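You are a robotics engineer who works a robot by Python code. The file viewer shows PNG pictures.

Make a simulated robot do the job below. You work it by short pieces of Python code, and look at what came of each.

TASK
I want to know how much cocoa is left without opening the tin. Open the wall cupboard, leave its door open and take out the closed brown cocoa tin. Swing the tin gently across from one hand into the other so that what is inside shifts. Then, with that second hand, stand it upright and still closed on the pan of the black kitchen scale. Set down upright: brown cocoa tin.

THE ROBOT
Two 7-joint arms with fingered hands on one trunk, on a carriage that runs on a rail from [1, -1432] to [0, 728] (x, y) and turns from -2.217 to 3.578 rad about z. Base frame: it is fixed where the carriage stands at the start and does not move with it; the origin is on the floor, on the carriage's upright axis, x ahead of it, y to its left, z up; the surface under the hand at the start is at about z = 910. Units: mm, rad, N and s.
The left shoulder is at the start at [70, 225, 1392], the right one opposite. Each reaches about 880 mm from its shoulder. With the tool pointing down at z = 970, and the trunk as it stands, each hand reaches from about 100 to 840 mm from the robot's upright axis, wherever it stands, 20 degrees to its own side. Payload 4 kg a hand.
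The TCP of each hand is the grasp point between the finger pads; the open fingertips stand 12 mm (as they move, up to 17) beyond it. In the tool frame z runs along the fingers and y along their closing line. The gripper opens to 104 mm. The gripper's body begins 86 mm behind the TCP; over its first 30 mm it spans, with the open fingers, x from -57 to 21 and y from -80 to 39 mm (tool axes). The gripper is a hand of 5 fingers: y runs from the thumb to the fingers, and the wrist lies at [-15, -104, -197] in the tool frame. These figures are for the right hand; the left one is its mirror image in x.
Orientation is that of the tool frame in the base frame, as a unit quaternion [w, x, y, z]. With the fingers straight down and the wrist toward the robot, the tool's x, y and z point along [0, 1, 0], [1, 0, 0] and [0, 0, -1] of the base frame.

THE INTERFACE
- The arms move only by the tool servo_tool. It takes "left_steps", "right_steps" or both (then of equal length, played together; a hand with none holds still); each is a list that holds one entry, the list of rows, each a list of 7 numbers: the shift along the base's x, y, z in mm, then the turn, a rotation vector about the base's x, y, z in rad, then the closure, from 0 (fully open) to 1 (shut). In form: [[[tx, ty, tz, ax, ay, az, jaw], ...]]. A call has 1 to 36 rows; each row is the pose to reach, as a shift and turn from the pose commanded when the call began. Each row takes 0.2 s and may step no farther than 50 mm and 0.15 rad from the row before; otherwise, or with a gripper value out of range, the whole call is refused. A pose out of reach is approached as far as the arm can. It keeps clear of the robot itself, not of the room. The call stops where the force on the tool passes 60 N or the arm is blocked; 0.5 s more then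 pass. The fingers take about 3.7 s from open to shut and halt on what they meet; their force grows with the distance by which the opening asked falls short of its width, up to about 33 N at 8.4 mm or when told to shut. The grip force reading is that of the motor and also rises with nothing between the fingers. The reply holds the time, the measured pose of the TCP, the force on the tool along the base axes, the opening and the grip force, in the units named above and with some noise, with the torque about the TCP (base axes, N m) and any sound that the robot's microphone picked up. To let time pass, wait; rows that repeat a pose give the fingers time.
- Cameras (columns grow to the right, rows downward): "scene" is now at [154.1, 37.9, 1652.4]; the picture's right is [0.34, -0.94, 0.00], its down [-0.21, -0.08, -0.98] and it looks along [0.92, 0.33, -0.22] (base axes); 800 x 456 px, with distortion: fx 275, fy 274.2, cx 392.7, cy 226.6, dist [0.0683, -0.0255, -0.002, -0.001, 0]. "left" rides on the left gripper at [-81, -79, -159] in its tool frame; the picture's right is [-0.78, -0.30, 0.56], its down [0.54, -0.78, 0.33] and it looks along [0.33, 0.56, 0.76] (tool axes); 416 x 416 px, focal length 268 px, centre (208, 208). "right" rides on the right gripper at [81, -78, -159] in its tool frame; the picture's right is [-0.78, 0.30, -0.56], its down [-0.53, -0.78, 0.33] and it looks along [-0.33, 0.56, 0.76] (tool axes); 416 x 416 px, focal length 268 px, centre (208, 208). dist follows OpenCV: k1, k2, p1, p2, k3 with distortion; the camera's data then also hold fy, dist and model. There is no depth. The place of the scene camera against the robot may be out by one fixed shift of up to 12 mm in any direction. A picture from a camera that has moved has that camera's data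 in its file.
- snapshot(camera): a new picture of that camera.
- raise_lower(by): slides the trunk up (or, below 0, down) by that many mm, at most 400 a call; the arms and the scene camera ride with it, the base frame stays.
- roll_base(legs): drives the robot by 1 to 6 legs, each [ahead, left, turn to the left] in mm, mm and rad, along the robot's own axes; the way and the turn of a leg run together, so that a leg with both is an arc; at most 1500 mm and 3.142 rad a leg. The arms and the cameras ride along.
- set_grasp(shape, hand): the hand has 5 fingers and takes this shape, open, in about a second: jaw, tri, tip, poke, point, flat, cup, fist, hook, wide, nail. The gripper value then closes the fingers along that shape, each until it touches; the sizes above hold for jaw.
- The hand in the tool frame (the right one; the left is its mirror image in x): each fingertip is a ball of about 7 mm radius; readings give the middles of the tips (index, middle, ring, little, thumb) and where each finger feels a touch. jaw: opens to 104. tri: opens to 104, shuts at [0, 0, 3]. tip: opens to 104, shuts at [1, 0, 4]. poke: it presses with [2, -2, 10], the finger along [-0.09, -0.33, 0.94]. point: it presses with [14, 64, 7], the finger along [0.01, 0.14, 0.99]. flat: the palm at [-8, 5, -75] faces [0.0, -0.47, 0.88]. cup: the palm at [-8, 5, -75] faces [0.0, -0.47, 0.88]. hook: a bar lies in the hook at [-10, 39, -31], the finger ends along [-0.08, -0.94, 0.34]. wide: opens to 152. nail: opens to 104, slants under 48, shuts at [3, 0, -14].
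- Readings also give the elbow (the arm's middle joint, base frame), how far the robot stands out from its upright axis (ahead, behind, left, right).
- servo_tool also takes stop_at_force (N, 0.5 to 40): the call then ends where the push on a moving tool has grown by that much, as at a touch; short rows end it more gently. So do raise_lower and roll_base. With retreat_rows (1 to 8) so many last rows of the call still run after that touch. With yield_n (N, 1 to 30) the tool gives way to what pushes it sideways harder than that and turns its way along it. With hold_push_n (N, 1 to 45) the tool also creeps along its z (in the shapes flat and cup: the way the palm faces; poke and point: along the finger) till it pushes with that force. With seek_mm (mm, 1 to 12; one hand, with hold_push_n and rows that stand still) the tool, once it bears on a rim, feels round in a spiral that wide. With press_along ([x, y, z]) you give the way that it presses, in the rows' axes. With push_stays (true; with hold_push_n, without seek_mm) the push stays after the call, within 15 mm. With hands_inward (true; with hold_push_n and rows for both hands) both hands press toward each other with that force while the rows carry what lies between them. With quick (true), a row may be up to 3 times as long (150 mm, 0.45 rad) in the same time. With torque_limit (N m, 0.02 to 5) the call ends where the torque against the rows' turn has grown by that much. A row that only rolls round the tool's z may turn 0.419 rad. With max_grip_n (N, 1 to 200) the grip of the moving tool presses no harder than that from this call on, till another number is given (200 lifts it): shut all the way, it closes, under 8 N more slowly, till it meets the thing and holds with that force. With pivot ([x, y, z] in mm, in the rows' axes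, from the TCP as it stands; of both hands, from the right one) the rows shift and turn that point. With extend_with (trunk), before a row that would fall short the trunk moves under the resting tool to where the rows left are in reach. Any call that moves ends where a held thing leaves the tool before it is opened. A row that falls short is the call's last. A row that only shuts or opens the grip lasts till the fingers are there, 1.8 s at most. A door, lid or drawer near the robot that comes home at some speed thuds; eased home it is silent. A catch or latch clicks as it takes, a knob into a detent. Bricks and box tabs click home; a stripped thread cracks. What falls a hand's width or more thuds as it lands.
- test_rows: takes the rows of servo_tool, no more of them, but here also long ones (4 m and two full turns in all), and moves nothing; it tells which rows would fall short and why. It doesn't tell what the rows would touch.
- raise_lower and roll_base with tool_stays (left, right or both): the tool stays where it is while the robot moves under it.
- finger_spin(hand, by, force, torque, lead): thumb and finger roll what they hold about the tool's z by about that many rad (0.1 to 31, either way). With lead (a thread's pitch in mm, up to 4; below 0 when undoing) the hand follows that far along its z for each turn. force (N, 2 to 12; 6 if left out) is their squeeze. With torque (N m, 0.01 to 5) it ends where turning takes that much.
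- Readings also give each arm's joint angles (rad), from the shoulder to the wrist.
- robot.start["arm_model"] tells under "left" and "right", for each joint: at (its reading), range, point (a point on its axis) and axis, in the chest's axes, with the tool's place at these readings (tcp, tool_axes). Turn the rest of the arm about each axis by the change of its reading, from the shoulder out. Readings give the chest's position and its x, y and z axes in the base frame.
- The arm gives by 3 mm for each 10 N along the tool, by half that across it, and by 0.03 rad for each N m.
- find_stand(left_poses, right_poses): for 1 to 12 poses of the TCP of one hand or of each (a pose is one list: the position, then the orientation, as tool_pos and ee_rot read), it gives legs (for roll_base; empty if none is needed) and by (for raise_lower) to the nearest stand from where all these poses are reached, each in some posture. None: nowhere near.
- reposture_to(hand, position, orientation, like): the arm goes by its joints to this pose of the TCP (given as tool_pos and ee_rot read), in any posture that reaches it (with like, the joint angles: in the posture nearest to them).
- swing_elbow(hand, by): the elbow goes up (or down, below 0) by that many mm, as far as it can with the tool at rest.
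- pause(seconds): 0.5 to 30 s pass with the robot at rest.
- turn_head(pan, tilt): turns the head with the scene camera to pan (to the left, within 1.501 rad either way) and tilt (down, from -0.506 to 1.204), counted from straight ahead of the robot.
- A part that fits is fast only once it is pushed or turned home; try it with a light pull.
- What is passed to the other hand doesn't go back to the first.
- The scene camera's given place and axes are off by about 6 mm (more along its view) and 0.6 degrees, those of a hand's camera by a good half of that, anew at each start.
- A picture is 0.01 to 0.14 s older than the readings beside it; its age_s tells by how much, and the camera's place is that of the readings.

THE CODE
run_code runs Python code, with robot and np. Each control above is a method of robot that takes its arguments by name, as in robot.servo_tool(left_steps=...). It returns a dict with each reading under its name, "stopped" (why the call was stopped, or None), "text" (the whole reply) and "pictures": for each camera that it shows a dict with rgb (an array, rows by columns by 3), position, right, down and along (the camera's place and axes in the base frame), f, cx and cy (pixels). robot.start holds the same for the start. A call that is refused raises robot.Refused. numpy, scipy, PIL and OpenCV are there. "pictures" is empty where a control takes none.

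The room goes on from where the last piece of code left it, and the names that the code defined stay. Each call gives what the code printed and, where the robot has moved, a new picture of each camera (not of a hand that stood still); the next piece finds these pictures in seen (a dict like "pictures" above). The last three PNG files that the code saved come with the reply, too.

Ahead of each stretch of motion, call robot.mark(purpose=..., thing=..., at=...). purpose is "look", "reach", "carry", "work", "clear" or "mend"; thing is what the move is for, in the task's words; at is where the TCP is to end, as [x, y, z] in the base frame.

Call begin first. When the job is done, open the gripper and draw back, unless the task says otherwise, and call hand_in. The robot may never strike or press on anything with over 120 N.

Request:
begin()

```text
The code runs in /workdir/runs/start0.
t: 0.0
left_tool_pos: [480.1, 334.5, 1621.3]
left_ee_rot: [0.001, 0.706, 0.708, 0.0]
left_force: [-0.2, -0.3, -0.4]
left_wrist_torque: [-0.03, 0.01, 0.01]
left_gripper_width: 103.9
left_finger_force: 0.1
left_shape: jaw
left_fingertips: [[-5.5, 58.4, 3.4], [11.2, 59.0, 4.2], [28.1, 60.2, 0.3], [42.5, 57.2, -19.1], [0.0, -58.6, 1.7]]
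left_joint angles: [-0.244, 2.34, 0.935, 1.354, 2.035, -1.571, 0.405]
left_elbow: [141.0, 458.5, 1629.9]
right_tool_pos: [510.3, -103.6, 1620.8]
right_ee_rot: [0.0, 0.707, 0.707, 0.0]
right_force: [0.3, 0.4, -0.4]
right_wrist_torque: [-0.02, -0.02, -0.02]
right_gripper_width: 103.7
right_finger_force: 0.1
right_shape: jaw
right_fingertips: [[6.5, 58.7, 3.1], [-11.2, 59.0, 3.5], [-28.0, 59.2, -0.2], [-43.0, 56.1, -19.2], [-0.1, -59.0, 2.2]]
right_joint angles: [2.553, 0.421, -1.705, 1.281, -1.279, 1.665, -2.288]
right_elbow: [251.6, -345.4, 1653.5]
trunk travel left (down, up): [-887.0, 53.0]
robot x, y, heading: [2.5, 0.1, 0.001]
stands out: [586.0, 228.0, 948.0, 1652.0]
chest position: [-0.4, -0.5, 1391.9]
chest axes: [[1.0, 0.0, 0.0], [0.0, 1.0, 0.0], [0.0, 0.0, 1.0]]
head pan, tilt: [0.349, 0.222]
at 0 s; pictures: scene, right, left
```

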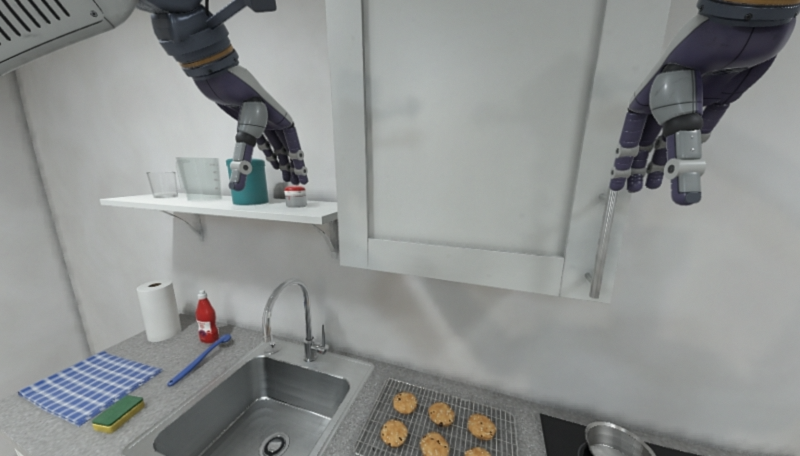

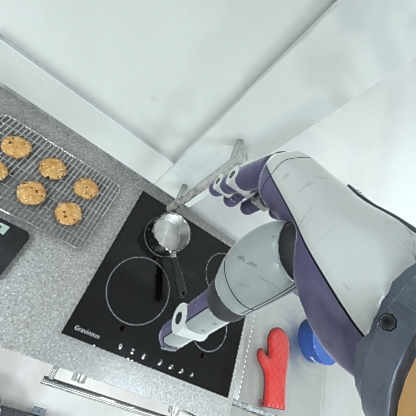

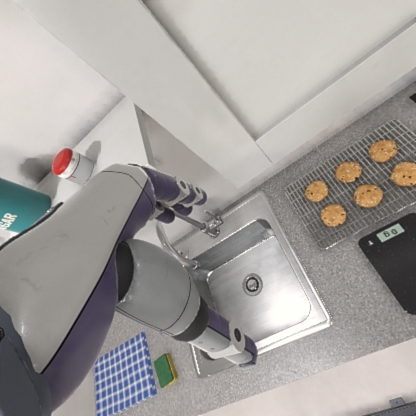

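```python
import pprint
s=robot.start
print(s.keys())
pprint.pprint(s['arm_model'])
for k,p in s['pictures'].items():
    print(k,{a:b for a,b in p.items() if a!='rgb'})
print([m for m in dir(robot) if not m.startswith('_')])
```

```text
dict_keys(['stopped', 'text', 't', 'left_tool_pos', 'left_ee_rot', 'left_force', 'left_wrist_torque', 'left_gripper_width', 'left_finger_force', 'left_shape', 'left_fingertips', 'left_joint angles', 'left_elbow', 'right_tool_pos', 'right_ee_rot', 'right_force', 'right_wrist_torque', 'right_gripper_width', 'right_finger_force', 'right_shape', 'right_fingertips', 'right_joint angles', 'right_elbow', 'trunk travel left (down, up)', 'robot x, y, heading', 'stands out', 'chest position', 'chest axes', 'head pan, tilt', 'pictures', 'arm_model'])
{'left': {'at': [-0.24435, 2.34014, 0.93619, 1.3535, 2.0354, -1.57027, 0.40422],
          'axis': [[0.0, -1.0, 0.0],
                   [0.9703, 0.0, -0.242],
                   [-0.1683, -0.7183, -0.675],
                   [0.6783, 0.4124, -0.6081],
                   [-0.7347, 0.3922, -0.5535],
                   [-0.3131, -0.9199, -0.2363],
                   [-0.6022, -0.0001, 0.7983]],
          'point': [[70.0, 155.0, 0.0],
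                    [70.0, 225.0, 0.0],
                    [87.1, 298.3, 68.9],
                    [141.5, 458.0, 237.9],
                    [216.9, 434.3, 305.9],
                    [376.8, 349.0, 426.4],
                    [409.9, 349.0, 382.5]],
          'range': [[-1.15192, 2.96706],
                    [-0.40143, 2.56563],
                    [-2.56563, 2.56563],
                    [0.03491, 2.51327],
                    [-2.86234, 2.86234],
                    [-2.00713, 2.00713],
                    [-3.00197, 3.00197]],
          'slides': [False, False, False, False, False, False, False],
          'tcp': [481.4, 333.9, 229.2],
          'tool_axes': [[-0.001, 1.0, -0.0006],
                        [1.0, 0.001, 0.0005],
                        [0.0005, -0.0006, -1.0]]},
 'right': {'at': [2.55307,
                  0.42045,
                  -1.70449,
                  1.28125,
                  -1.27863,
                  1.66435,
                  -2.2876],
           'axis': [[0.0, -1.0, 0.0],
                    [0.8318, 0.0, -0.555],
                    [0.5067, -0.4081, 0.7594],
                    [-0.7942, 0.1217, 0.5953],
                    [0.4661, 0.7506, 0.4684],
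                    [-0.6021, 0.657, -0.4538],
                    [0.6019, 0.0001, -0.7986]],
           'point': [[70.0, -155.0, 0.0],
                     [70.0, -225.0, 0.0],
                     [121.6, -266.6, 77.5],
                     [248.9, -345.7, 263.4],
                     [304.5, -281.8, 324.5],
                     [405.9, -118.5, 426.4],
                     [439.0, -118.5, 382.5]],
           'range': [[-1.15192, 2.96706],
                     [-0.40143, 2.56563],
                     [-2.56563, 2.56563],
                     [0.03491, 2.51327],
                     [-2.86234, 2.86234],
                     [-2.00713, 2.00713],
                     [-3.00197, 3.00197]],
           'slides': [False, False, False, False, False, False, False],
           'tcp': [510.3, -103.5, 229.1],
           'tool_axes': [[0.0, 1.0, 0.0001],
                         [1.0, 0.0, 0.0001],
                         [0.0001, 0.0001, -1.0]]}}
scene {'position': array([ 154.1,   37.9, 1652.4]), 'right': array([ 0.3421, -0.9397,  0.    ]), 'down': array([-0.2074, -0.0755, -0.9753]), 'along': array([ 0.9165,  0.3337, -0.2207]), 'f': 275.0, 'cx': 392.7, 'cy': 226.6, 'fy': 274.2, 'dist': array([ 0.0683, -0.0255, -0.002 , -0.001 ,  0.    ]), 'model': 'radial', 'age_s': 0.028}
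right {'position': array([ 431.6,  -21.5, 1780.8]), 'right': array([ 0.2966, -0.7769,  0.5555]), 'down': array([-0.7771, -0.5345, -0.3324]), 'along': array([ 0.5551, -0.3331, -0.7621]), 'f': 268.5, 'cx': 208.0, 'cy': 208.0, 'age_s': 0.014}
left {'position': array([ 402.6,  253.4, 1780.1]), 'right': array([-0.2952, -0.7767, -0.5563]), 'down': array([-0.777 ,  0.5341, -0.3334]), 'along': array([ 0.5561,  0.3339, -0.7611]), 'f': 268.5, 'cx': 208.0, 'cy': 208.0, 'age_s': 0.019}
['Refused', 'start']
at 0 s; pictures: none, as the robot has not moved
```

```python
import cv2
from PIL import Image
from scipy.spatial.transform import Rotation as Rot
def Kd(p):
    K=np.array([[p['f'],0,p['cx']],[0,p.get('fy',p['f']),p['cy']],[0,0,1.]])
    d=np.array(p.get('dist',np.zeros(5)),float)
    return K,d
def camR(p): return np.array([p['right'],p['down'],p['along']]).T
def ray(p,u,v):
    K,d=Kd(p)
    n=cv2.undistortPointsIter(np.array([[[u,v]]],float),K,d,None,None,(cv2.TERM_CRITERIA_COUNT|cv2.TERM_CRITERIA_EPS,100,1e-9))[0,0]
    r=camR(p)@np.array([n[0],n[1],1.]); return np.array(p['position'],float), r/np.linalg.norm(r)
def hit(p,u,v,ax,val):
    o,r=ray(p,u,v); return o+r*(val-o[ax])/r[ax]
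def proj(p,X):
    K,d=Kd(p); X=np.atleast_2d(np.array(X,float))
    c=(X-p['position'])@camR(p)
    return cv2.projectPoints(c,np.zeros(3),np.zeros(3),K,d)[0][:,0]
def tri(*obs):
    A=np.zeros((3,3));b=np.zeros(3);rs=[]
    for p,u,v in obs:
        o,r=ray(p,u,v);M=np.eye(3)-np.outer(r,r);A+=M;b+=M@o;rs.append((o,M))
    X=np.linalg.solve(A,b)
    return X.round(1),[round(float(np.linalg.norm(M@(X-o))),1) for o,M in rs]
def crop(p,x0,y0,x1,y1,name,sc=None,pts=None,grid=20):
    im=p['rgb'][y0:y1,x0:x1]
    if sc is None: sc=max(1,int(1000/max(im.shape[:2])))
    im=cv2.resize(np.ascontiguousarray(im),None,fx=sc,fy=sc,interpolation=cv2.INTER_CUBIC)
    for x in range((x0//grid+1)*grid,x1,grid):
        X=int((x-x0+.5)*sc);cv2.line(im,(X,0),(X,8),(255,0,0),1);cv2.putText(im,str(x),(X-12,20),0,0.35,(255,0,0),1)
    for y in range((y0//grid+1)*grid,y1,grid):
        Y=int((y-y0+.5)*sc);cv2.line(im,(0,Y),(8,Y),(255,0,0),1);cv2.putText(im,str(y),(10,Y+4),0,0.35,(255,0,0),1)
    if pts is not None:
        for u,v in pts:
            if abs(u)<5000 and abs(v)<5000: cv2.circle(im,(int((u-x0+.5)*sc),int((v-y0+.5)*sc)),2,(0,255,0),-1)
    Image.fromarray(im).save(name)
P0=robot.start['pictures']
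crop(P0['scene'],540,150,700,320,'a.png')
crop(P0['right'],140,110,290,240,'b.png')
robot.mark(purpose='look',thing='black kitchen scale',at=[510,-104,1621])
r=robot.turn_head(pan=0.0,tilt=0.7)
print(r['text'])
```

```text
t: 1.3
left_tool_pos: [480.0, 334.6, 1621.3]
left_ee_rot: [0.001, 0.706, 0.708, 0.0]
left_force: [0.5, 1.2, 0.3]
left_wrist_torque: [-0.02, 0.02, 0.01]
left_gripper_width: 103.9
left_finger_force: 0.0
left_shape: jaw
left_fingertips: [[-5.5, 58.4, 3.4], [11.2, 59.0, 4.2], [28.1, 60.2, 0.3], [42.5, 57.2, -19.1], [0.0, -58.6, 1.7]]
left_joint angles: [-0.244, 2.34, 0.935, 1.354, 2.035, -1.571, 0.405]
left_elbow: [141.0, 458.5, 1629.9]
right_tool_pos: [510.3, -103.5, 1620.8]
right_ee_rot: [0.0, 0.707, 0.707, 0.0]
right_force: [0.7, -1.0, -0.7]
right_wrist_torque: [0.02, 0.01, 0.03]
right_gripper_width: 103.7
right_finger_force: 0.0
right_shape: jaw
right_fingertips: [[6.5, 58.7, 3.1], [-11.2, 59.0, 3.5], [-28.0, 59.2, -0.2], [-43.0, 56.1, -19.2], [-0.1, -59.0, 2.2]]
right_joint angles: [2.553, 0.421, -1.705, 1.281, -1.279, 1.665, -2.288]
right_elbow: [251.6, -345.4, 1653.5]
trunk travel left (down, up): [-887.0, 53.0]
robot x, y, heading: [2.5, 0.1, 0.001]
stands out: [586.0, 228.0, 948.0, 1652.0]
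chest position: [-0.4, -0.4, 1391.9]
chest axes: [[1.0, 0.0, 0.0], [0.0, 1.0, 0.0], [0.0, 0.0, 1.0]]
head pan, tilt: [0.0, 0.698]
at 1 s; pictures: scene, a.png, b.png
```

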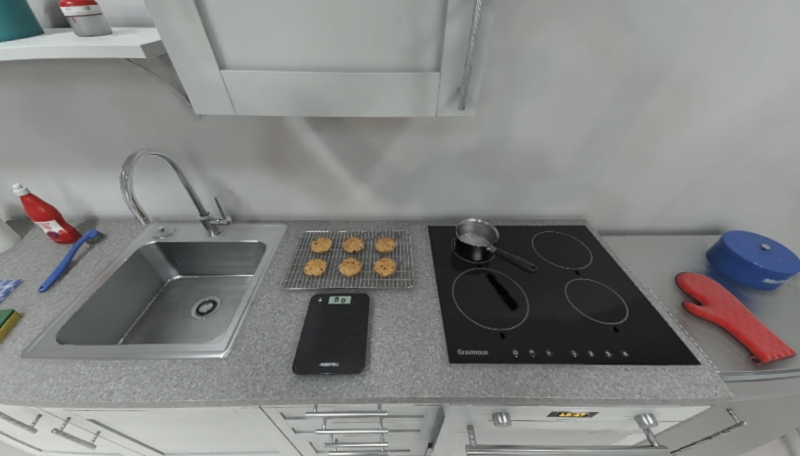

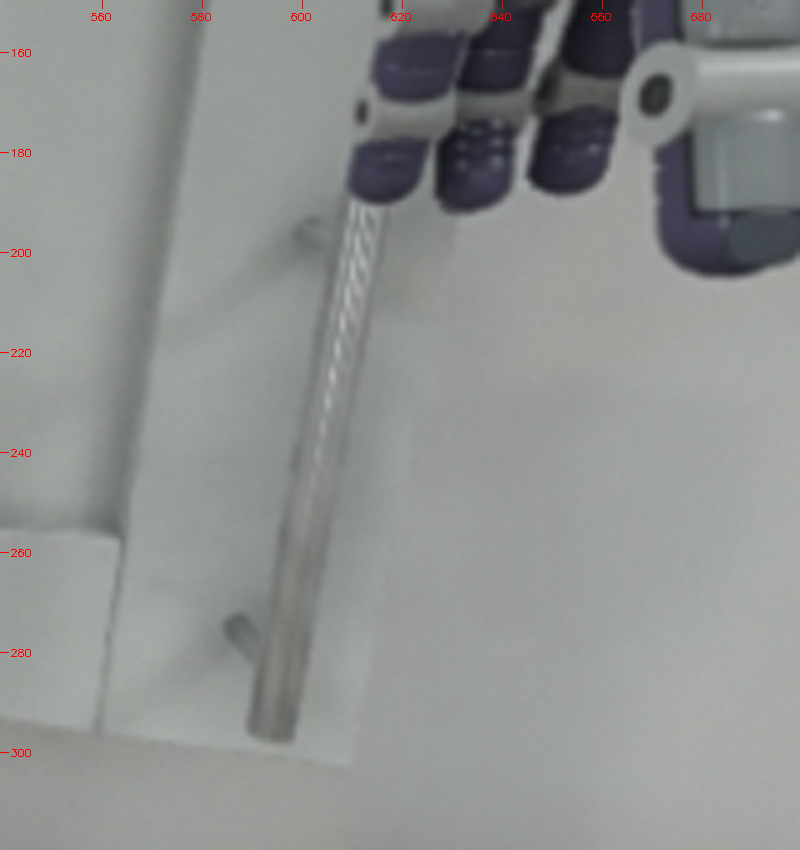

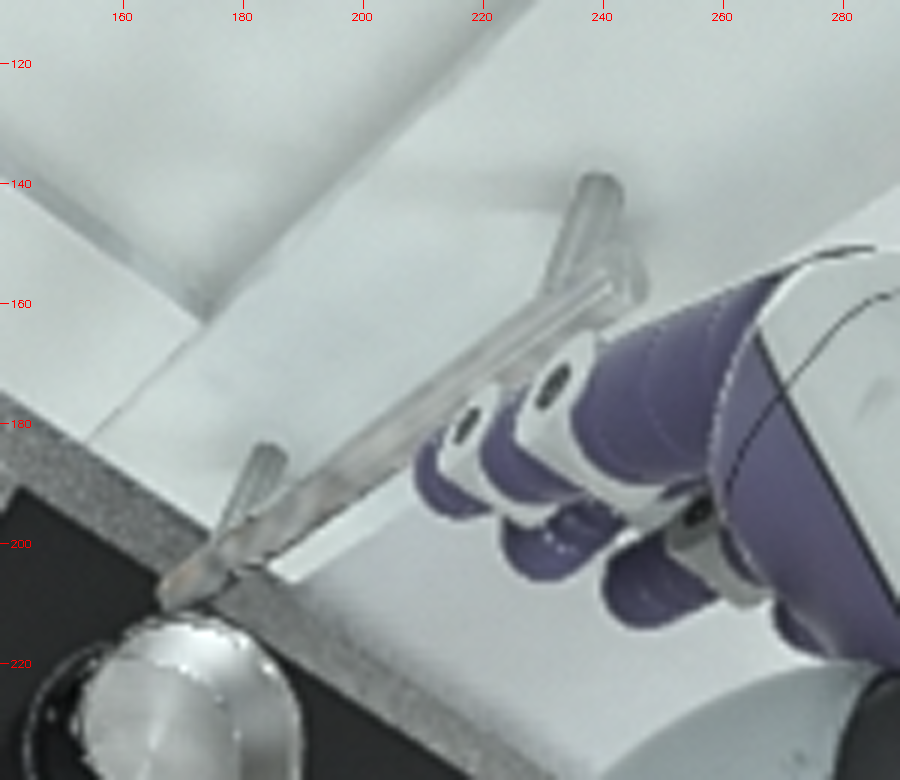

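```python
P1=dict(seen)
S0,R0,L0,S1=P0['scene'],P0['right'],P0['left'],P1['scene']
print({a:b for a,b in S1.items() if a!='rgb'})
print('upper post root',tri((S0,602,195.5),(R0,239.5,141)))
print('lower post root',tri((S0,587,275),(R0,184.5,185.5)))
print('bar bottom',tri((S0,594,296),(R0,168.5,208.5)), tri((S0,594,296),(R0,168.5,208.5),(S1,461.5,109)))
print('door BR',tri((S0,609.5,302.5),(R0,188.5,206.5)))
print('rail corner',tri((S0,564,257),(R0,174.5,163)))
print('rail bottom',tri((S0,559.5,296),(R0,154,183.5)))
print('door BL',tri((S0,340,265),(L0,240,189)), tri((S0,340,265),(L0,240,189),(S1,196,114)))
print('rail corner L',tri((S0,369,238),(L0,256,141)))
for uv in [(313,293),(371,293),(364,374),(290,374)]: print(hit(S1,*uv,2,930))
crop(S1,270,270,400,390,'a.png')
crop(L0,330,190,416,330,'b.png')
crop(L0,180,100,330,230,'c.png')
```

```text
{'position': array([1.4870e+02, 1.0000e-01, 1.6016e+03]), 'right': array([-7.e-04, -1.e+00,  0.e+00]), 'down': array([-6.434e-01,  4.000e-04, -7.655e-01]), 'along': array([ 7.655e-01, -5.000e-04, -6.434e-01]), 'f': 275.0, 'cx': 392.7, 'cy': 226.6, 'fy': 274.2, 'dist': array([ 0.0683, -0.0255, -0.002 , -0.001 ,  0.    ]), 'model': 'radial', 'age_s': 0.044}
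upper post root (array([ 656.9, -108.2, 1604. ]), [2.9, 2.9])
lower post root (array([ 663.6, -109.4, 1474.7]), [1.8, 1.8])
bar bottom (array([ 627.4, -109.7, 1455.4]), [3.5, 3.5]) (array([ 628.4, -111.5, 1453.9]), [2.4, 4.9, 2.7])
door BR (array([ 665.3, -143.7, 1432. ]), [3.0, 3.0])
rail corner (array([ 665.4,  -75.8, 1500.7]), [1.4, 1.4])
rail bottom (array([ 666.3,  -76.7, 1430.5]), [2.0, 2.0])
door BL (array([ 647.8,  339.9, 1438. ]), [0.2, 0.2]) (array([ 650.5,  340.5, 1435.2]), [1.9, 0.7, 1.9])
rail corner L (array([ 652.9,  273.8, 1502.9]), [2.2, 2.2])
[644.70324671 232.88109958 930.        ]
[643.51176712  63.48485148 930.        ]
[420.63203394  65.51251492 930.        ]
[422.68416249 234.07779588 930.        ]
at 1 s; pictures: a.png, b.png, c.png
```

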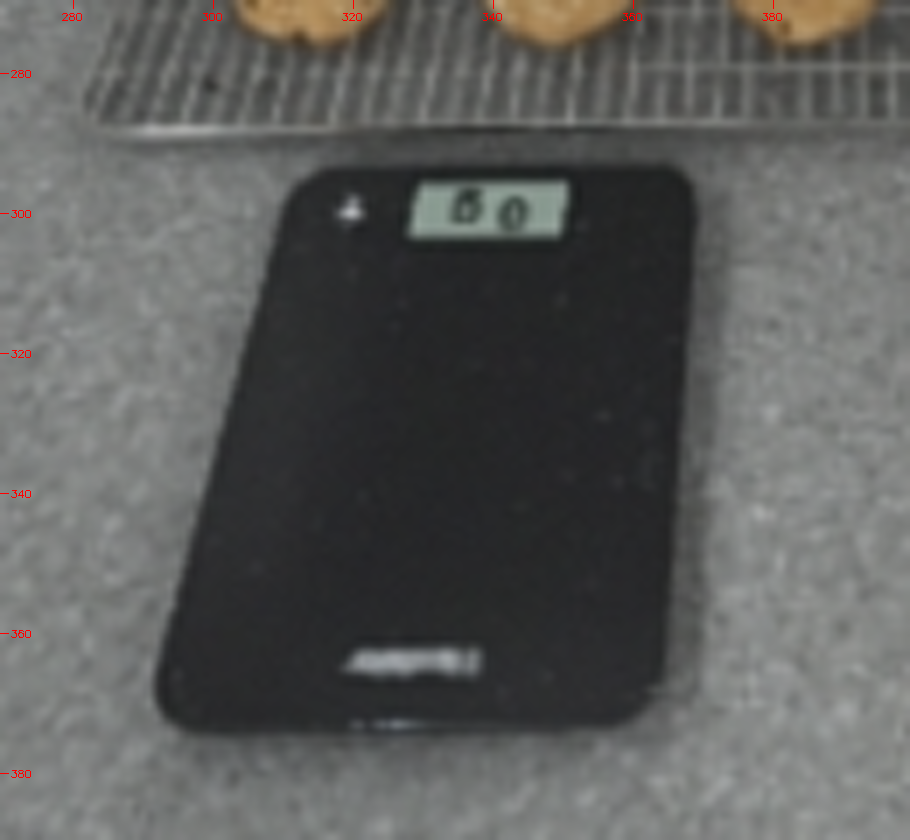

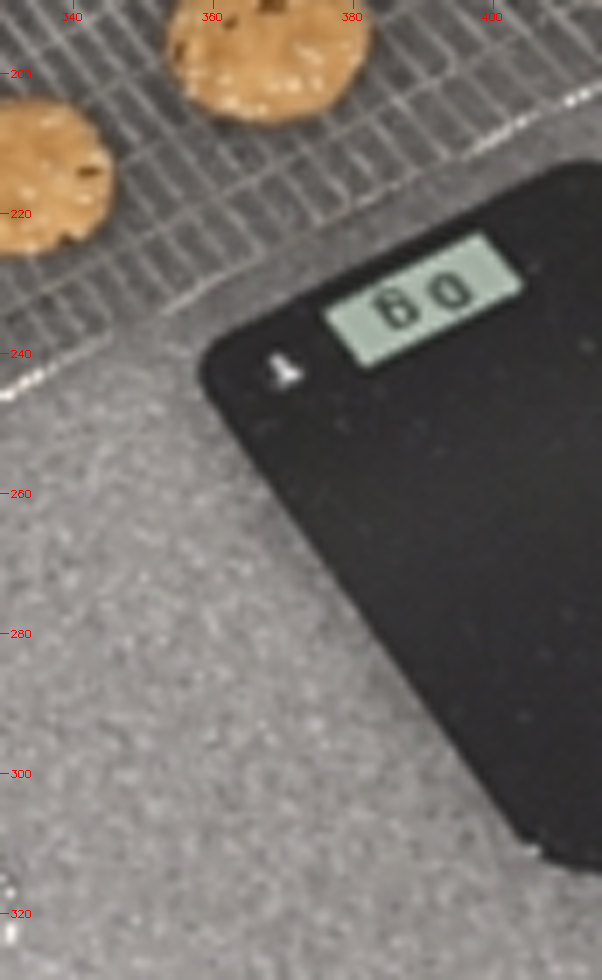

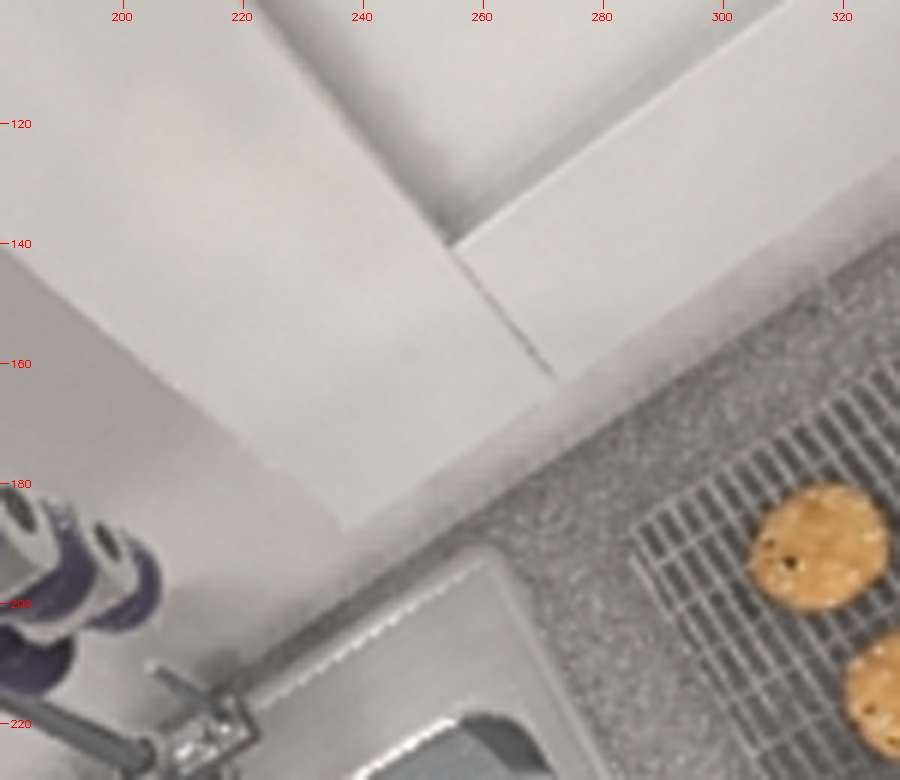

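```python
from scipy.optimize import least_squares
AM=robot.start['arm_model']
def Rv(v): return Rot.from_rotvec(v).as_matrix()
def rod(a,t):
    K=np.array([[0,-a[2],a[1]],[a[2],0,-a[0]],[-a[1],a[0],0]]);return np.eye(3)+np.sin(t)*K+(1-np.cos(t))*K@K
def Rz(t): return rod([0,0,1],t)
_A={h:dict(ax=np.array([np.array(a)/np.linalg.norm(a) for a in AM[h]['axis']]),pt=np.array(AM[h]['point']),at=np.array(AM[h]['at']),rg=np.array(AM[h]['range']),tcp=np.array(AM[h]['tcp']),R=Rot.from_matrix(np.array(AM[h]['tool_axes']).T).as_matrix()) for h in AM}
def fk(h,q,ch=(0,0,1392,0),full=False):
    m=_A[h];R=Rz(ch[3]);t=np.array(ch[:3],float);pts=[];axs=[]
    for i in range(7):
        pts.append(R@m['pt'][i]+t);axs.append(R@m['ax'][i])
        Ri=rod(m['ax'][i],q[i]-m['at'][i]);t=t+R@(m['pt'][i]-Ri@m['pt'][i]);R=R@Ri
    if full: return R@m['tcp']+t,R@m['R'],np.array(pts),np.array(axs)
    return R@m['tcp']+t,R@m['R']
def ik(h,p,Rt,q0,ch=(0,0,1392,0),n=60,null=0.05):
    m=_A[h];q=np.array(q0,float);lo,hi=m['rg'].T;mid=(lo+hi)/2;hw=(hi-lo)/2
    for it in range(n):
        P,R,pts,axs=fk(h,q,ch,True)
        e=np.r_[(p-P)/300,Rot.from_matrix(Rt@R.T).as_rotvec()]
        J=np.vstack([np.cross(axs,P-pts).T/300,axs.T])
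        Ji=J.T@np.linalg.inv(J@J.T+1e-3*np.eye(6))
        g=-((q-mid)/hw)**5*(null*4 if it<n-6 else 0)
        dq=Ji@e+(np.eye(7)-Ji@J)@g
        s=np.abs(dq).max()
        if s>0.3:dq*=0.3/s
        q=np.clip(q+dq,lo+0.01,hi-0.01)
    P,R=fk(h,q,ch);err=np.linalg.norm(p-P)+300*np.linalg.norm(Rot.from_matrix(Rt@R.T).as_rotvec())
    return q,err,np.minimum(q-lo,hi-q).min()
def side(h,head,pitch=0,roll=0):
    # handshake grip, tool z heading (deg), pitch down (deg)
    z=np.array([1.,0,0]);x=np.array([0,0,1. if h=='right' else -1.]);R=np.array([x,np.cross(z,x),z]).T
    return Rz(np.radians(head))@rod([0,1,0],np.radians(pitch))@rod([1,0,0],np.radians(roll))@R
def quat(R): 
    q=Rot.from_matrix(R).as_quat();return [float(q[3]),float(q[0]),float(q[1]),float(q[2])]
def Rq(q): return Rot.from_quat([q[1],q[2],q[3],q[0]]).as_matrix()
np.set_printoptions(precision=2,suppress=True,linewidth=170)
for h in AM:
    P,R,pts,axs=fk(h,np.zeros(7),full=True);print(h,P,'\n',R,'\n',pts,'\n',axs)
HG=np.array([668,335,1540.]);HB=np.array([625,-109,1540.])
def door(a): return HG+Rz(-np.radians(a))@(HB-HG)
for d0,d1 in [(-20,40),(-10,20),(0,0),(20,20)]:
    poses=[list(door(a))+quat(side('left',-a+d0+(d1-d0)*a/90)) for a in range(0,91,10)]
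    print(d0,d1,robot.find_stand(left_poses=[[float(x) for x in p] for p in poses]))
```

```text
left [ 34.67 209.93 511.62] 
 [[ 0.   0.8 -0.6]
 [ 1.  -0.  -0. ]
 [-0.  -0.6 -0.8]] 
 [[  70.    155.   1392.  ]
 [  70.    225.   1392.  ]
 [  69.91  225.   1289.96]
 [  89.94  225.01 1052.  ]
 [  69.95  224.98  949.67]
 [  69.96  225.03  732.04]
 [  69.94  225.02  677.06]] 
 [[ 0. -1.  0.]
 [ 1.  0. -0.]
 [ 0. -0.  1.]
 [ 0. -1.  0.]
 [ 0.  0.  1.]
 [-0. -1.  0.]
 [ 0.  0.  1.]]
right [  34.65 -209.9   511.61] 
 [[ 0.   0.8 -0.6]
 [ 1.  -0.  -0. ]
 [-0.  -0.6 -0.8]] 
 [[  70.   -155.   1392.  ]
 [  70.   -225.   1392.  ]
 [  70.11 -224.97 1290.02]
 [  90.05 -224.9  1052.07]
 [  70.   -224.88  949.57]
 [  70.02 -224.88  732.01]
 [  70.02 -224.87  677.03]] 
 [[ 0. -1.  0.]
 [-1.  0. -0.]
 [ 0.  0. -1.]
 [ 0. -1. -0.]
 [ 0.  0. -1.]
 [ 0. -1.  0.]
 [ 0. -0. -1.]]
-20 40 {'stopped': None, 'text': 'legs: [[0.0, -74.5, 0.0]]\nby: -200.0', 'legs': [[0.0, -74.5, 0.0]], 'by': -200.0, 'pictures': {}}
-10 20 {'stopped': None, 'text': 'legs: [[0.0, -74.5, 0.0], [0.0, 0.0, -0.262]]\nby: -200.0', 'legs': [[0.0, -74.5, 0.0], [0.0, 0.0, -0.262]], 'by': -200.0, 'pictures': {}}
0 0 {'stopped': None, 'text': 'legs: [[0.1, -149.5, 0.0], [0.0, 0.0, 0.262]]\nby: -100.0', 'legs': [[0.1, -149.5, 0.0], [0.0, 0.0, 0.262]], 'by': -100.0, 'pictures': {}}
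20 20 {'stopped': None, 'text': 'legs: [[0.0, -74.5, 0.0], [0.0, 0.0, -0.524]]\nby: -200.0', 'legs': [[0.0, -74.5, 0.0], [0.0, 0.0, -0.524]], 'by': -200.0, 'pictures': {}}
at 1 s; pictures: scene
```

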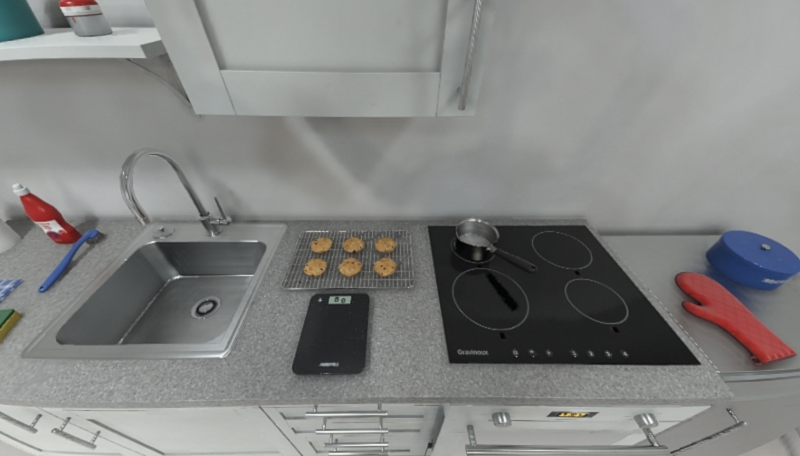

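```python
RT0=np.array([[0,.7986,-.6018],[1,0,0],[0,-.6018,-.7986]])
LO,HI=_A['left']['rg'].T
My=np.diag([1,-1,1.]);Mx=np.diag([-1,1,1.])
def wrist(h,p,R): return p+R@np.array([15. if h=='left' else -15.,-104.4,-197.3])
def aik(h,p,R,ch,sw,ws):
    # swivel sw (0 = elbow down, + = outward), ws = sign of q6
    C=Rz(ch[3]);pl=C.T@(p-np.array(ch[:3]));Rl=C.T@R
    if h=='right': pl=My@pl;Rl=My@Rl@Mx
    W=wrist('left',pl,Rl)-np.array([70,225,0.]);d=np.linalg.norm(W)
    a=np.hypot(340,20);b=np.hypot(320,20)
    c=(d*d-a*a-b*b)/(2*a*b)
    if abs(c)>=1: return None
    q4=np.arccos(c)+np.arctan2(20,340)+np.arctan2(20,320)
    R4=rod([0,-1,0],q4);w0=np.array([20,0,-340.])+R4@np.array([-20,0,-320.])
    u0=w0/d;n0=np.array([0,1.,0]);u=W/d
    ref=np.array([-0.3,0,-1.]);e=ref-u*(ref@u);e/=np.linalg.norm(e);e=rod(u,sw)@e
    n=np.cross(u,e)
    R3=np.array([u,n,np.cross(u,n)]).T@np.array([u0,n0,np.cross(u0,n0)])
    a1,a2,a3=Rot.from_matrix(R3).as_euler('YXZ')
    best=None
    w=lambda x:(x+np.pi)%(2*np.pi)-np.pi
    Rw=(R3@R4).T@Rl@RT0.T
    b1,b2,b3=Rot.from_matrix(Rw).as_euler('ZYZ')
    wq=[b1,-b2,b3] if ws<0 else [w(b1+np.pi),b2,w(b3+np.pi)]
    for sh in ([-a1,a2,a3],[w(-a1+np.pi),w(np.pi-a2),w(a3+np.pi)]):
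        q=np.array(sh+[q4]+wq);m=np.minimum(q-LO,HI-q)[:3].min()
        if best is None or m>best[0]: best=(m,q)
    return best[1]
def marg(q): return np.minimum(q-LO,HI-q).min()
def spheres(h,q,ch):
    P,R,pts,ax=fk(h,q,ch,True);S,E,W=pts[1],pts[3],pts[5];sx=1 if h=='right' else -1
    L=[(S+(E-S)*t,60) for t in (.4,.6,.8,1)]+[(E+(W-E)*t,55) for t in (.2,.4,.6,.8,1)]
    for x,y,z,r in [(-15,-70,-153,42),(-15,-35,-105,40),(-15,0,-70,40),(-15,20,-35,30),(81,-78,-159,30)]:
        L.append((P+R@np.array([sx*x,y,z]),r))
    return np.array([l[0] for l in L]),np.array([l[1] for l in L])
def boxd(C,lo,hi): return np.linalg.norm(np.maximum(0,np.maximum(np.array(lo)-C,C-np.array(hi))),axis=1)
def selfclr(h,q,ch):
    C,r=spheres(h,q,ch);c=(C-np.array(ch[:3]))@Rz(ch[3])
    return min((np.linalg.norm(c-[50,0,265],axis=1)-120-r).min(),(boxd(c,[-120,-150,-900],[140,150,80])-r)[1:].min(),(boxd(c,[0,-50,0],[100,50,200])-r).min())
def doorclr(h,q,ch,a,n=None):
    C,r=spheres(h,q,ch);c=(C-[HG[0],HG[1],0])@Rz(-np.radians(a));d=boxd(c,[-12,-480,1432],[10,8,2200])-r
    return d.min() if n is None else np.r_[d[:n],d[-1]].min()
q=aik('left',door(0),side('left',-20),(0,0,1392,0),0.5,1);print(q,fk('left',q))
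import itertools,warnings
warnings.filterwarnings('ignore')
res=[]
As=[0,15,30,45,60,75,90]
for y,th,z,(d0,d1) in itertools.product([0,-100,-200,-300],[0,0.3,0.6],[1392,1290,1190],[(-20,0),(-20,20),(-20,40)]):
    ch=(0,y,z,th);sc=[];qq=[]
    for a in As:
        b=(-9,None)
        for sw in np.arange(-0.9,1.6,0.3):
            for ws in (1,-1):
                q=aik('left',door(a),side('left',-a+d0+(d1-d0)*a/90),ch,sw,ws)
                if q is None: continue
                m=marg(q)
                if m<b[0]: continue
                m=min(m,selfclr('left',q,ch)/200,doorclr('left',q,ch,a,9)/200)
                if m>b[0]: b=(m,(round(sw,1),ws),q)
        sc.append(b[0]);qq.append(b[1])
    res.append((min(sc),y,th,z,d0,d1,np.array(sc),qq))
res.sort(key=lambda r:-r[0])
for r in res[:25]: print(round(r[0],2),r[1:7],[(float(x[0]),x[1]) for x in r[7]])
```

```text
[ 1.05 -0.57 -0.58  1.49  2.14  1.51 -0.99] (array([ 624.98, -108.94, 1539.94]), array([[-0.  ,  0.34,  0.94],
       [-0.  ,  0.94, -0.34],
       [-1.  , -0.  , -0.  ]]))
0.39 (-300, 0.3, 1190, -20, 40, array([0.48, 0.39, 0.49, 0.47, 0.65, 0.7 , 0.63])) [(1.5, -1), (1.5, -1), (1.5, 1), (-0.0, 1), (-0.0, 1), (0.3, 1), (0.6, 1)]
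0.36 (-300, 0, 1190, -20, 40, array([0.42, 0.36, 0.4 , 0.44, 0.58, 0.62, 0.48])) [(1.5, -1), (1.5, 1), (0.3, 1), (-0.3, 1), (-0.3, 1), (-0.0, 1), (0.6, 1)]
0.29 (-300, 0.6, 1290, -20, 40, array([0.31, 0.43, 0.37, 0.29, 0.46, 0.7 , 0.66])) [(1.5, -1), (1.2, -1), (1.2, 1), (0.3, 1), (-0.0, 1), (0.3, -1), (0.3, -1)]
0.24 (-300, 0.6, 1290, -20, 20, array([0.31, 0.47, 0.39, 0.37, 0.62, 0.77, 0.24])) [(1.5, -1), (1.2, -1), (0.9, 1), (0.3, 1), (-0.0, 1), (0.6, 1), (1.2, 1)]
0.22 (-300, 0.3, 1290, -20, 20, array([0.46, 0.35, 0.22, 0.25, 0.53, 0.73, 0.32])) [(1.2, -1), (1.2, -1), (0.6, 1), (-0.3, 1), (-0.0, 1), (0.6, 1), (0.9, 1)]
0.21 (-300, 0.6, 1190, -20, 40, array([0.21, 0.44, 0.62, 0.57, 0.73, 0.7 , 0.61])) [(1.5, -1), (1.5, -1), (1.5, 1), (0.6, 1), (0.3, 1), (0.3, -1), (0.6, 1)]
0.17 (-300, 0.6, 1392, -20, 20, array([0.28, 0.48, 0.19, 0.17, 0.44, 0.7 , 0.34])) [(1.2, -1), (1.2, -1), (0.3, -1), (-0.3, 1), (-0.0, 1), (0.3, 1), (0.6, -1)]
0.17 (-300, 0.3, 1290, -20, 40, array([0.46, 0.36, 0.2 , 0.17, 0.38, 0.69, 0.64])) [(1.2, -1), (1.5, -1), (0.9, 1), (-0.3, 1), (-0.3, 1), (0.6, 1), (0.3, 1)]
0.17 (-200, 0.3, 1190, -20, 20, array([0.31, 0.23, 0.17, 0.41, 0.55, 0.77, 0.55])) [(1.5, -1), (1.5, -1), (1.5, 1), (-0.0, 1), (-0.3, 1), (0.3, 1), (0.6, 1)]
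0.16 (-200, 0.3, 1290, -20, 0, array([0.38, 0.28, 0.21, 0.16, 0.39, 0.76, 0.3 ])) [(1.5, -1), (1.5, -1), (1.2, 1), (-0.3, 1), (-0.3, 1), (0.6, 1), (0.9, 1)]
0.13 (-200, 0.3, 1190, -20, 0, array([0.31, 0.29, 0.44, 0.46, 0.66, 0.76, 0.13])) [(1.5, -1), (1.5, -1), (1.5, 1), (-0.0, 1), (-0.0, 1), (0.6, 1), (0.9, 1)]
0.11 (-300, 0, 1290, -20, 20, array([0.34, 0.26, 0.11, 0.21, 0.54, 0.53, 0.16])) [(0.3, -1), (1.2, 1), (-0.0, 1), (-0.6, 1), (-0.0, 1), (0.3, 1), (0.9, 1)]
0.1 (-200, 0.3, 1290, -20, 20, array([0.38, 0.21, 0.2 , 0.1 , 0.26, 0.64, 0.63])) [(1.5, -1), (1.5, -1), (1.5, 1), (-0.0, 1), (-0.6, 1), (-0.0, 1), (0.6, 1)]
0.08 (-200, 0.6, 1392, -20, 0, array([0.13, 0.31, 0.17, 0.08, 0.31, 0.73, 0.3 ])) [(1.5, -1), (1.5, -1), (0.6, -1), (-0.0, 1), (-0.0, 1), (0.6, 1), (0.6, 1)]
0.08 (-300, 0, 1290, -20, 40, array([0.34, 0.26, 0.08, 0.13, 0.4 , 0.54, 0.53])) [(0.3, -1), (1.5, 1), (0.3, 1), (-0.6, 1), (-0.3, 1), (-0.0, 1), (0.3, 1)]
0.08 (-300, 0.6, 1392, -20, 40, array([0.28, 0.48, 0.17, 0.08, 0.27, 0.67, 0.66])) [(1.2, -1), (1.2, -1), (0.3, -1), (-0.3, 1), (-0.3, 1), (0.3, 1), (0.3, -1)]
0.08 (-200, 0, 1290, -20, 0, array([0.27, 0.1 , 0.08, 0.1 , 0.38, 0.56, 0.19])) [(0.6, -1), (1.5, 1), (0.9, 1), (-0.6, 1), (-0.3, 1), (0.3, 1), (0.9, 1)]
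0.07 (-100, 0.3, 1290, -20, 0, array([0.12, 0.16, 0.07, 0.08, 0.17, 0.51, 0.6 ])) [(1.5, -1), (1.5, -1), (1.5, -1), (0.9, 1), (-0.6, 1), (-0.3, 1), (0.6, 1)]
0.05 (-200, 0.6, 1290, -20, 0, array([0.05, 0.35, 0.37, 0.3 , 0.5 , 0.81, 0.28])) [(1.5, -1), (1.5, -1), (1.2, 1), (0.3, 1), (-0.0, 1), (0.6, 1), (1.2, 1)]
0.05 (-200, 0.6, 1290, -20, 20, array([0.05, 0.31, 0.29, 0.22, 0.36, 0.72, 0.64])) [(1.5, -1), (1.5, -1), (1.5, 1), (0.6, 1), (-0.0, 1), (0.3, 1), (0.6, 1)]
0.05 (-200, 0.6, 1290, -20, 40, array([0.05, 0.27, 0.18, 0.18, 0.23, 0.52, 0.66])) [(1.5, -1), (1.5, -1), (1.5, 1), (0.9, 1), (-0.0, 1), (-0.0, 1), (0.3, -1)]
0.03 (-200, 0, 1190, -20, 0, array([0.24, 0.1 , 0.39, 0.41, 0.66, 0.6 , 0.03])) [(1.5, -1), (1.5, 1), (1.2, 1), (-0.6, 1), (-0.3, 1), (0.3, 1), (0.6, 1)]
0.03 (-100, 0.3, 1190, -20, 0, array([0.03, 0.2 , 0.06, 0.39, 0.47, 0.77, 0.54])) [(1.5, -1), (1.5, -1), (1.5, 1), (1.5, 1), (-0.6, 1), (-0.0, 1), (0.9, 1)]
0.02 (-200, 0, 1290, -20, 20, array([0.27, 0.02, 0.07, 0.04, 0.27, 0.56, 0.5 ])) [(0.6, -1), (0.3, 1), (1.5, 1), (-0.9, 1), (-0.6, 1), (-0.0, 1), (0.6, 1)]
0.01 (-200, 0.3, 1290, -20, 40, array([0.38, 0.14, 0.01, 0.06, 0.15, 0.45, 0.66])) [(1.5, -1), (1.5, -1), (1.5, 1), (0.6, 1), (-0.6, 1), (-0.3, 1), (0.6, 1)]
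at 1 s; pictures: none, as the robot has not moved
```

```python
import time
def dp(h,poses,ch,As,sws=np.arange(-0.6,1.9,0.2),maxstep=0.7):
    layers=[]
    for (p,R),a in zip(poses,As):
        L=[]
        for sw in sws:
            for ws in (1,-1):
                q=aik(h,p,R,ch,sw,ws)
                if q is None: continue
                m=marg(q)
                if m<0.05: continue
                m=min(m,selfclr(h,q,ch)/150,doorclr(h,q,ch,a,9)/150)
                if m>0.05: L.append((m,q,sw))
        if not L: return -1,None
        layers.append(L)
    cur=[(m,[(q,sw,m)]) for m,q,sw in layers[0]]
    for L in layers[1:]:
        nx=[]
        for m,q,sw in L:
            c=[(min(m,s)-0.02*np.sum((q-pp[-1][0])**2),pp) for s,pp in cur if np.abs(q-pp[-1][0]).max()<maxstep]
            if c:
                s,pp=max(c,key=lambda x:x[0]);nx.append((s,pp+[(q,sw,m)]))
        if not nx: return -1,None
        cur=nx
    return max(cur,key=lambda x:x[0])
t0=time.time();res=[];As=np.linspace(0,88,13)
for y,th,z,(d0,d1) in itertools.product([-250,-330,-410],[0,0.3,0.6],[1392,1290,1190],[(-20,20),(-20,40),(0,30)]):
    ch=(0,y,z,th)
    s,pp=dp('left',[(door(a),side('left',-a+d0+(d1-d0)*(a/88)**2,-10)) for a in As],ch,As)
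    res.append((s,y,th,z,d0,d1,pp))
res.sort(key=lambda r:-r[0]);print(time.time()-t0)
for r in res[:30]: print(round(r[0],2),r[1:6])
for r in res[:3]:
    print(r[:6])
    for q,sw,m in r[6]: print(q,round(sw,1),round(m,2))
```

```text
10.060118913650513
0.45 (-330, 0.3, 1190, -20, 40)
0.37 (-250, 0.3, 1190, -20, 20)
0.36 (-410, 0.6, 1392, -20, 40)
0.36 (-250, 0.3, 1190, -20, 40)
0.34 (-330, 0, 1190, -20, 40)
0.32 (-410, 0.3, 1290, -20, 40)
0.3 (-330, 0.6, 1190, -20, 40)
0.29 (-410, 0.6, 1290, -20, 40)
0.27 (-330, 0.6, 1290, -20, 40)
0.27 (-330, 0.3, 1190, 0, 30)
0.26 (-250, 0, 1190, -20, 20)
0.26 (-250, 0, 1190, -20, 40)
0.25 (-330, 0.6, 1290, -20, 20)
0.22 (-330, 0.6, 1392, -20, 20)
0.2 (-330, 0.3, 1290, -20, 20)
0.2 (-330, 0.6, 1392, -20, 40)
0.19 (-330, 0.3, 1290, -20, 40)
0.18 (-410, 0, 1290, -20, 40)
0.18 (-250, 0.6, 1190, -20, 40)
0.17 (-250, 0.3, 1190, 0, 30)
0.17 (-250, 0.6, 1190, -20, 20)
0.16 (-410, 0.3, 1392, -20, 40)
0.15 (-250, 0.6, 1290, -20, 40)
0.14 (-330, 0.6, 1290, 0, 30)
0.14 (-250, 0.6, 1290, -20, 20)
0.12 (-330, 0.6, 1190, 0, 30)
0.1 (-330, 0, 1190, 0, 30)
0.1 (-250, 0.3, 1290, -20, 20)
0.09 (-250, 0.6, 1392, -20, 20)
0.08 (-330, 0.3, 1290, 0, 30)
(np.float64(0.4477596474782241), -330, 0.3, 1190, -20, 40)
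[ 1.73  0.19 -0.8   1.5   0.15 -1.39  2.45] 1.2 0.55
[ 1.64  0.24 -0.61  1.72  0.25 -1.45  2.31] 1.0 0.56
[ 1.67  0.44 -0.62  1.88  0.5  -1.44  2.37] 1.0 0.57
[ 1.66  0.59 -0.52  1.98  0.72 -1.41  2.35] 0.8 0.53
[ 1.6   0.69 -0.36  2.04  0.91 -1.41  2.27] 0.4 0.47
[ 1.53  0.79 -0.18  2.04  1.11 -1.41  2.17] 0.0 0.47
[ 1.46  0.92 -0.05  2.    1.33 -1.37  2.06] -0.2 0.51
[ 1.4   0.94  0.13  1.91  1.45 -1.45  1.92] -0.4 0.56
[ 1.34  1.05  0.21  1.78  1.6  -1.44  1.78] -0.4 0.57
[ 1.32  1.12  0.25  1.62  1.7  -1.46  1.62] -0.4 0.55
[ 1.37  1.17  0.22  1.43  1.74 -1.5   1.47] -0.4 0.5
[ 1.51  1.31 -0.06  1.2   1.91 -1.43  1.27] -0.2 0.58
[ 1.84  1.29 -0.37  0.92  1.89 -1.48  1.09] -0.2 0.53
(np.float64(0.3652711172126441), -250, 0.3, 1190, -20, 20)
[ 1.8   0.04 -0.89  1.44  0.1  -1.47  2.55] 1.4 0.44
[ 1.79  0.18 -0.84  1.68  0.26 -1.51  2.53] 1.4 0.47
[ 1.8   0.34 -0.8   1.87  0.45 -1.5   2.55] 1.4 0.45
[ 1.74  0.43 -0.63  2.    0.61 -1.52  2.48] 1.2 0.49
[ 1.67  0.51 -0.44  2.09  0.79 -1.54  2.38] 0.8 0.42
[ 1.61  0.6  -0.25  2.13  1.   -1.53  2.3 ] 0.2 0.39
[ 1.56  0.76 -0.12  2.1   1.24 -1.45  2.22] -0.2 0.41
[ 1.47  0.85  0.04  2.03  1.45 -1.44  2.08] -0.4 0.48
[ 1.39  0.98  0.14  1.91  1.66 -1.39  1.92] -0.4 0.6
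[ 1.33  1.05  0.22  1.75  1.81 -1.43  1.74] -0.4 0.58
[ 1.35  1.09  0.23  1.55  1.91 -1.5   1.57] -0.4 0.51
[ 1.43  1.24  0.01  1.31  2.11 -1.48  1.35] -0.2 0.53
[ 1.71  1.22 -0.25  0.99  2.12 -1.6   1.16] -0.2 0.4
(np.float64(0.36107037648381163), -410, 0.6, 1392, -20, 40)
[ 1.26  0.06 -0.86  1.59 -0.11 -1.03  2.55] 1.0 0.45
[ 1.11  0.13 -0.67  1.81  0.07 -1.01  2.31] 0.8 0.53
[ 0.92  0.02 -0.36  1.98  0.29 -1.08  1.88] 0.4 0.42
[ 0.86  0.03 -0.17  2.08  0.54 -1.18  1.7 ] 0.2 0.41
[ 0.84  0.05  0.03  2.13  0.77 -1.29  1.57] 0.0 0.38
[ 0.84  0.08  0.22  2.12  0.98 -1.43  1.46] -0.2 0.39
[ 0.89  0.09  0.41  2.06  1.13 -1.57  1.37] -0.4 0.43
[ 0.89  0.25  0.48  1.94  1.32 -1.57  1.33] -0.4 0.44
[ 0.9   0.37  0.53  1.79  1.45 -1.58  1.24] -0.4 0.43
[ 0.94  0.48  0.55  1.59  1.53 -1.6   1.14] -0.4 0.41
[ 1.01  0.58  0.53  1.36  1.57 -1.62  1.  ] -0.4 0.39
[ 1.12  0.67  0.47  1.08  1.57 -1.62  0.84] -0.4 0.39
[ 1.32  0.76  0.34  0.7   1.55 -1.6   0.63] -0.4 0.4
at 1 s; pictures: none, as the robot has not moved
```

```python
res=[];As=np.linspace(0,86,13)
for y,th,z,(d0,d1),ex in itertools.product([-360,-400,-440],[0.45,0.6,0.75],[1392,1300],[(-20,30),(-20,40),(-10,35)],[2,3]):
    ch=(0,y,z,th)
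    s,pp=dp('left',[(door(a),side('left',-a+d0+(d1-d0)*(a/86)**ex,-8)) for a in As],ch,As)
    res.append((s,y,th,z,d0,d1,ex,pp))
res.sort(key=lambda r:-r[0])
for r in res[:25]: print(round(r[0],2),r[1:7])
for r in [r for r in res if r[3]==1392][:2]:
    print(r[:7])
    for q,sw,m in r[7]: print(q,round(sw,1),round(m,2))
qL=np.array(robot.start['left_joint angles']);qR=np.array(robot.start['right_joint angles'])
ch=(0,-400,1392,0.6)
Rg=side('left',-20,-8);pre=door(0)-Rg[:,2]*110
for sw in (0.3,0.6,0.9):
  for ws in (-1,1):
    q1=aik('left',pre,Rg,ch,sw,ws);print(sw,ws,q1,selfclr('left',q1,ch))
q1=aik('left',pre,Rg,ch,0.7,-1)
for t in np.linspace(0,1,9):
    q=qL+(q1-qL)*t;P,R,pts,_=fk('left',q,ch,True);print(P,pts[3],pts[5],round(selfclr('left',q,ch)),round(doorclr('left',q,ch,0)))
print(fk('right',qR,ch)[0],[round(doorclr('right',qR,ch,a)) for a in (0,10,20,30,40)])
```

```text
0.46 (-440, 0.6, 1392, -20, 40, 3)
0.43 (-400, 0.6, 1300, -20, 40, 3)
0.43 (-400, 0.6, 1300, -20, 40, 2)
0.43 (-440, 0.6, 1392, -20, 40, 2)
0.43 (-400, 0.45, 1300, -20, 40, 3)
0.41 (-400, 0.45, 1300, -20, 30, 3)
0.4 (-440, 0.45, 1300, -20, 40, 3)
0.4 (-400, 0.6, 1392, -20, 40, 3)
0.39 (-440, 0.45, 1300, -20, 40, 2)
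0.39 (-400, 0.6, 1392, -20, 30, 3)
0.39 (-400, 0.45, 1300, -20, 40, 2)
0.38 (-440, 0.45, 1392, -20, 40, 3)
0.37 (-400, 0.45, 1300, -20, 30, 2)
0.36 (-360, 0.45, 1300, -20, 40, 3)
0.36 (-360, 0.45, 1300, -20, 30, 3)
0.35 (-400, 0.6, 1392, -20, 30, 2)
0.35 (-400, 0.6, 1392, -20, 40, 2)
0.35 (-360, 0.6, 1300, -20, 40, 2)
0.34 (-360, 0.6, 1300, -20, 40, 3)
0.34 (-360, 0.6, 1300, -20, 30, 3)
0.34 (-360, 0.6, 1300, -20, 30, 2)
0.34 (-400, 0.45, 1300, -10, 35, 3)
0.33 (-400, 0.6, 1300, -10, 35, 3)
0.33 (-400, 0.6, 1300, -10, 35, 2)
0.33 (-440, 0.45, 1392, -20, 40, 2)
(np.float64(0.46454726595015416), -440, 0.6, 1392, -20, 40, 3)
[ 1.28  0.12 -0.85  1.58 -0.02 -1.    2.5 ] 1.0 0.5
[ 1.14  0.19 -0.66  1.78  0.17 -0.98  2.26] 0.8 0.59
[ 1.02  0.24 -0.46  1.92  0.43 -0.99  2.01] 0.6 0.59
[ 0.93  0.28 -0.26  2.    0.73 -1.04  1.78] 0.4 0.52
[ 0.88  0.3  -0.06  2.01  1.01 -1.13  1.59] 0.2 0.5
[ 0.86  0.31  0.13  1.97  1.23 -1.27  1.43] 0.0 0.55
[ 0.85  0.46  0.2   1.87  1.49 -1.28  1.33] 0.0 0.64
[ 0.85  0.57  0.24  1.74  1.69 -1.32  1.21] 0.0 0.69
[ 0.87  0.67  0.26  1.57  1.82 -1.37  1.09] 0.0 0.63
[ 0.93  0.76  0.24  1.37  1.91 -1.43  0.96] 0.0 0.57
[ 1.03  0.82  0.18  1.15  1.94 -1.48  0.84] 0.0 0.53
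[ 1.18  0.87  0.08  0.89  1.93 -1.5   0.7 ] 0.0 0.51
[ 1.38  0.9  -0.08  0.6   1.9  -1.47  0.54] 0.0 0.54
(np.float64(0.42992380837603755), -440, 0.6, 1392, -20, 40, 2)
[ 1.28  0.12 -0.85  1.58 -0.02 -1.    2.5 ] 1.0 0.5
[ 1.14  0.19 -0.66  1.78  0.16 -0.99  2.26] 0.8 0.59
[ 1.02  0.23 -0.46  1.93  0.39 -1.01  2.03] 0.6 0.58
[ 0.89  0.1  -0.14  2.02  0.61 -1.17  1.66] 0.2 0.49
[ 0.87  0.11  0.05  2.06  0.83 -1.29  1.53] 0.0 0.45
[ 0.88  0.12  0.24  2.05  1.01 -1.43  1.41] -0.2 0.47
[ 0.86  0.29  0.31  1.98  1.23 -1.42  1.38] -0.2 0.54
[ 0.85  0.42  0.37  1.86  1.41 -1.42  1.3 ] -0.2 0.59
[ 0.86  0.53  0.41  1.71  1.55 -1.44  1.2 ] -0.2 0.57
[ 0.9   0.63  0.42  1.52  1.64 -1.47  1.08] -0.2 0.54
[ 0.99  0.71  0.38  1.29  1.69 -1.5   0.94] -0.2 0.51
[ 1.12  0.78  0.3   1.01  1.71 -1.52  0.78] -0.2 0.49
[ 1.38  0.84  0.11  0.6   1.71 -1.53  0.56] -0.2 0.48
0.3 -1 [ 0.85 -0.18 -0.37  2.   -0.1  -1.18  1.85] 34.51431964845058
0.3 1 [ 0.85 -0.18 -0.37  2.    3.04  1.18 -1.29] 34.51431964845058
0.6 -1 [ 0.96  0.04 -0.54  2.   -0.05 -1.2   2.13] 69.01227031453311
0.6 1 [ 0.96  0.04 -0.54  2.    3.09  1.2  -1.02] 69.01227031453311
0.9 -1 [ 1.1   0.24 -0.73  2.    0.   -1.21  2.4 ] 101.71166287335333
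0.9 1 [ 1.1   0.24 -0.73  2.   -3.14  1.21 -0.74] 101.71166287335333
[ 208.5   147.63 1620.83] [-141.91   57.9  1629.88] [ 113.97  100.94 1818.17] 164 410
[ 123.55  263.29 1574.37] [-210.33   84.26 1562.3 ] [  20.74  188.61 1758.51] 192 504
[  71.07  341.81 1487.9 ] [-246.22  104.14 1475.  ] [ -33.62  251.96 1664.02] 213 553
[  76.23  381.05 1386.99] [-243.29  117.8  1381.27] [ -33.62  285.24 1556.72] 219 557
[ 144.38  380.18 1304.89] [-201.58  123.92 1295.7 ] [  20.52  282.74 1463.71] 208 509
[ 260.03  336.69 1271.19] [-127.56  119.79 1231.29] [ 111.53  240.04 1407.8 ] 181 425
[ 390.37  246.38 1302.41] [ -32.95  101.97 1196.83] [ 209.78  156.39 1399.07] 144 300
[ 492.09  107.61 1395.42] [  67.41   67.29 1195.23] [ 282.66   37.34 1430.9 ] 109 173
[ 522.56  -71.63 1524.66] [ 158.21   14.07 1222.92] [ 305.23 -103.73 1482.31] 80 127
[ 480.05 -197.66 1621.03] [130, 63, 50, 80, 106]
at 1 s; pictures: none, as the robot has not moved
```

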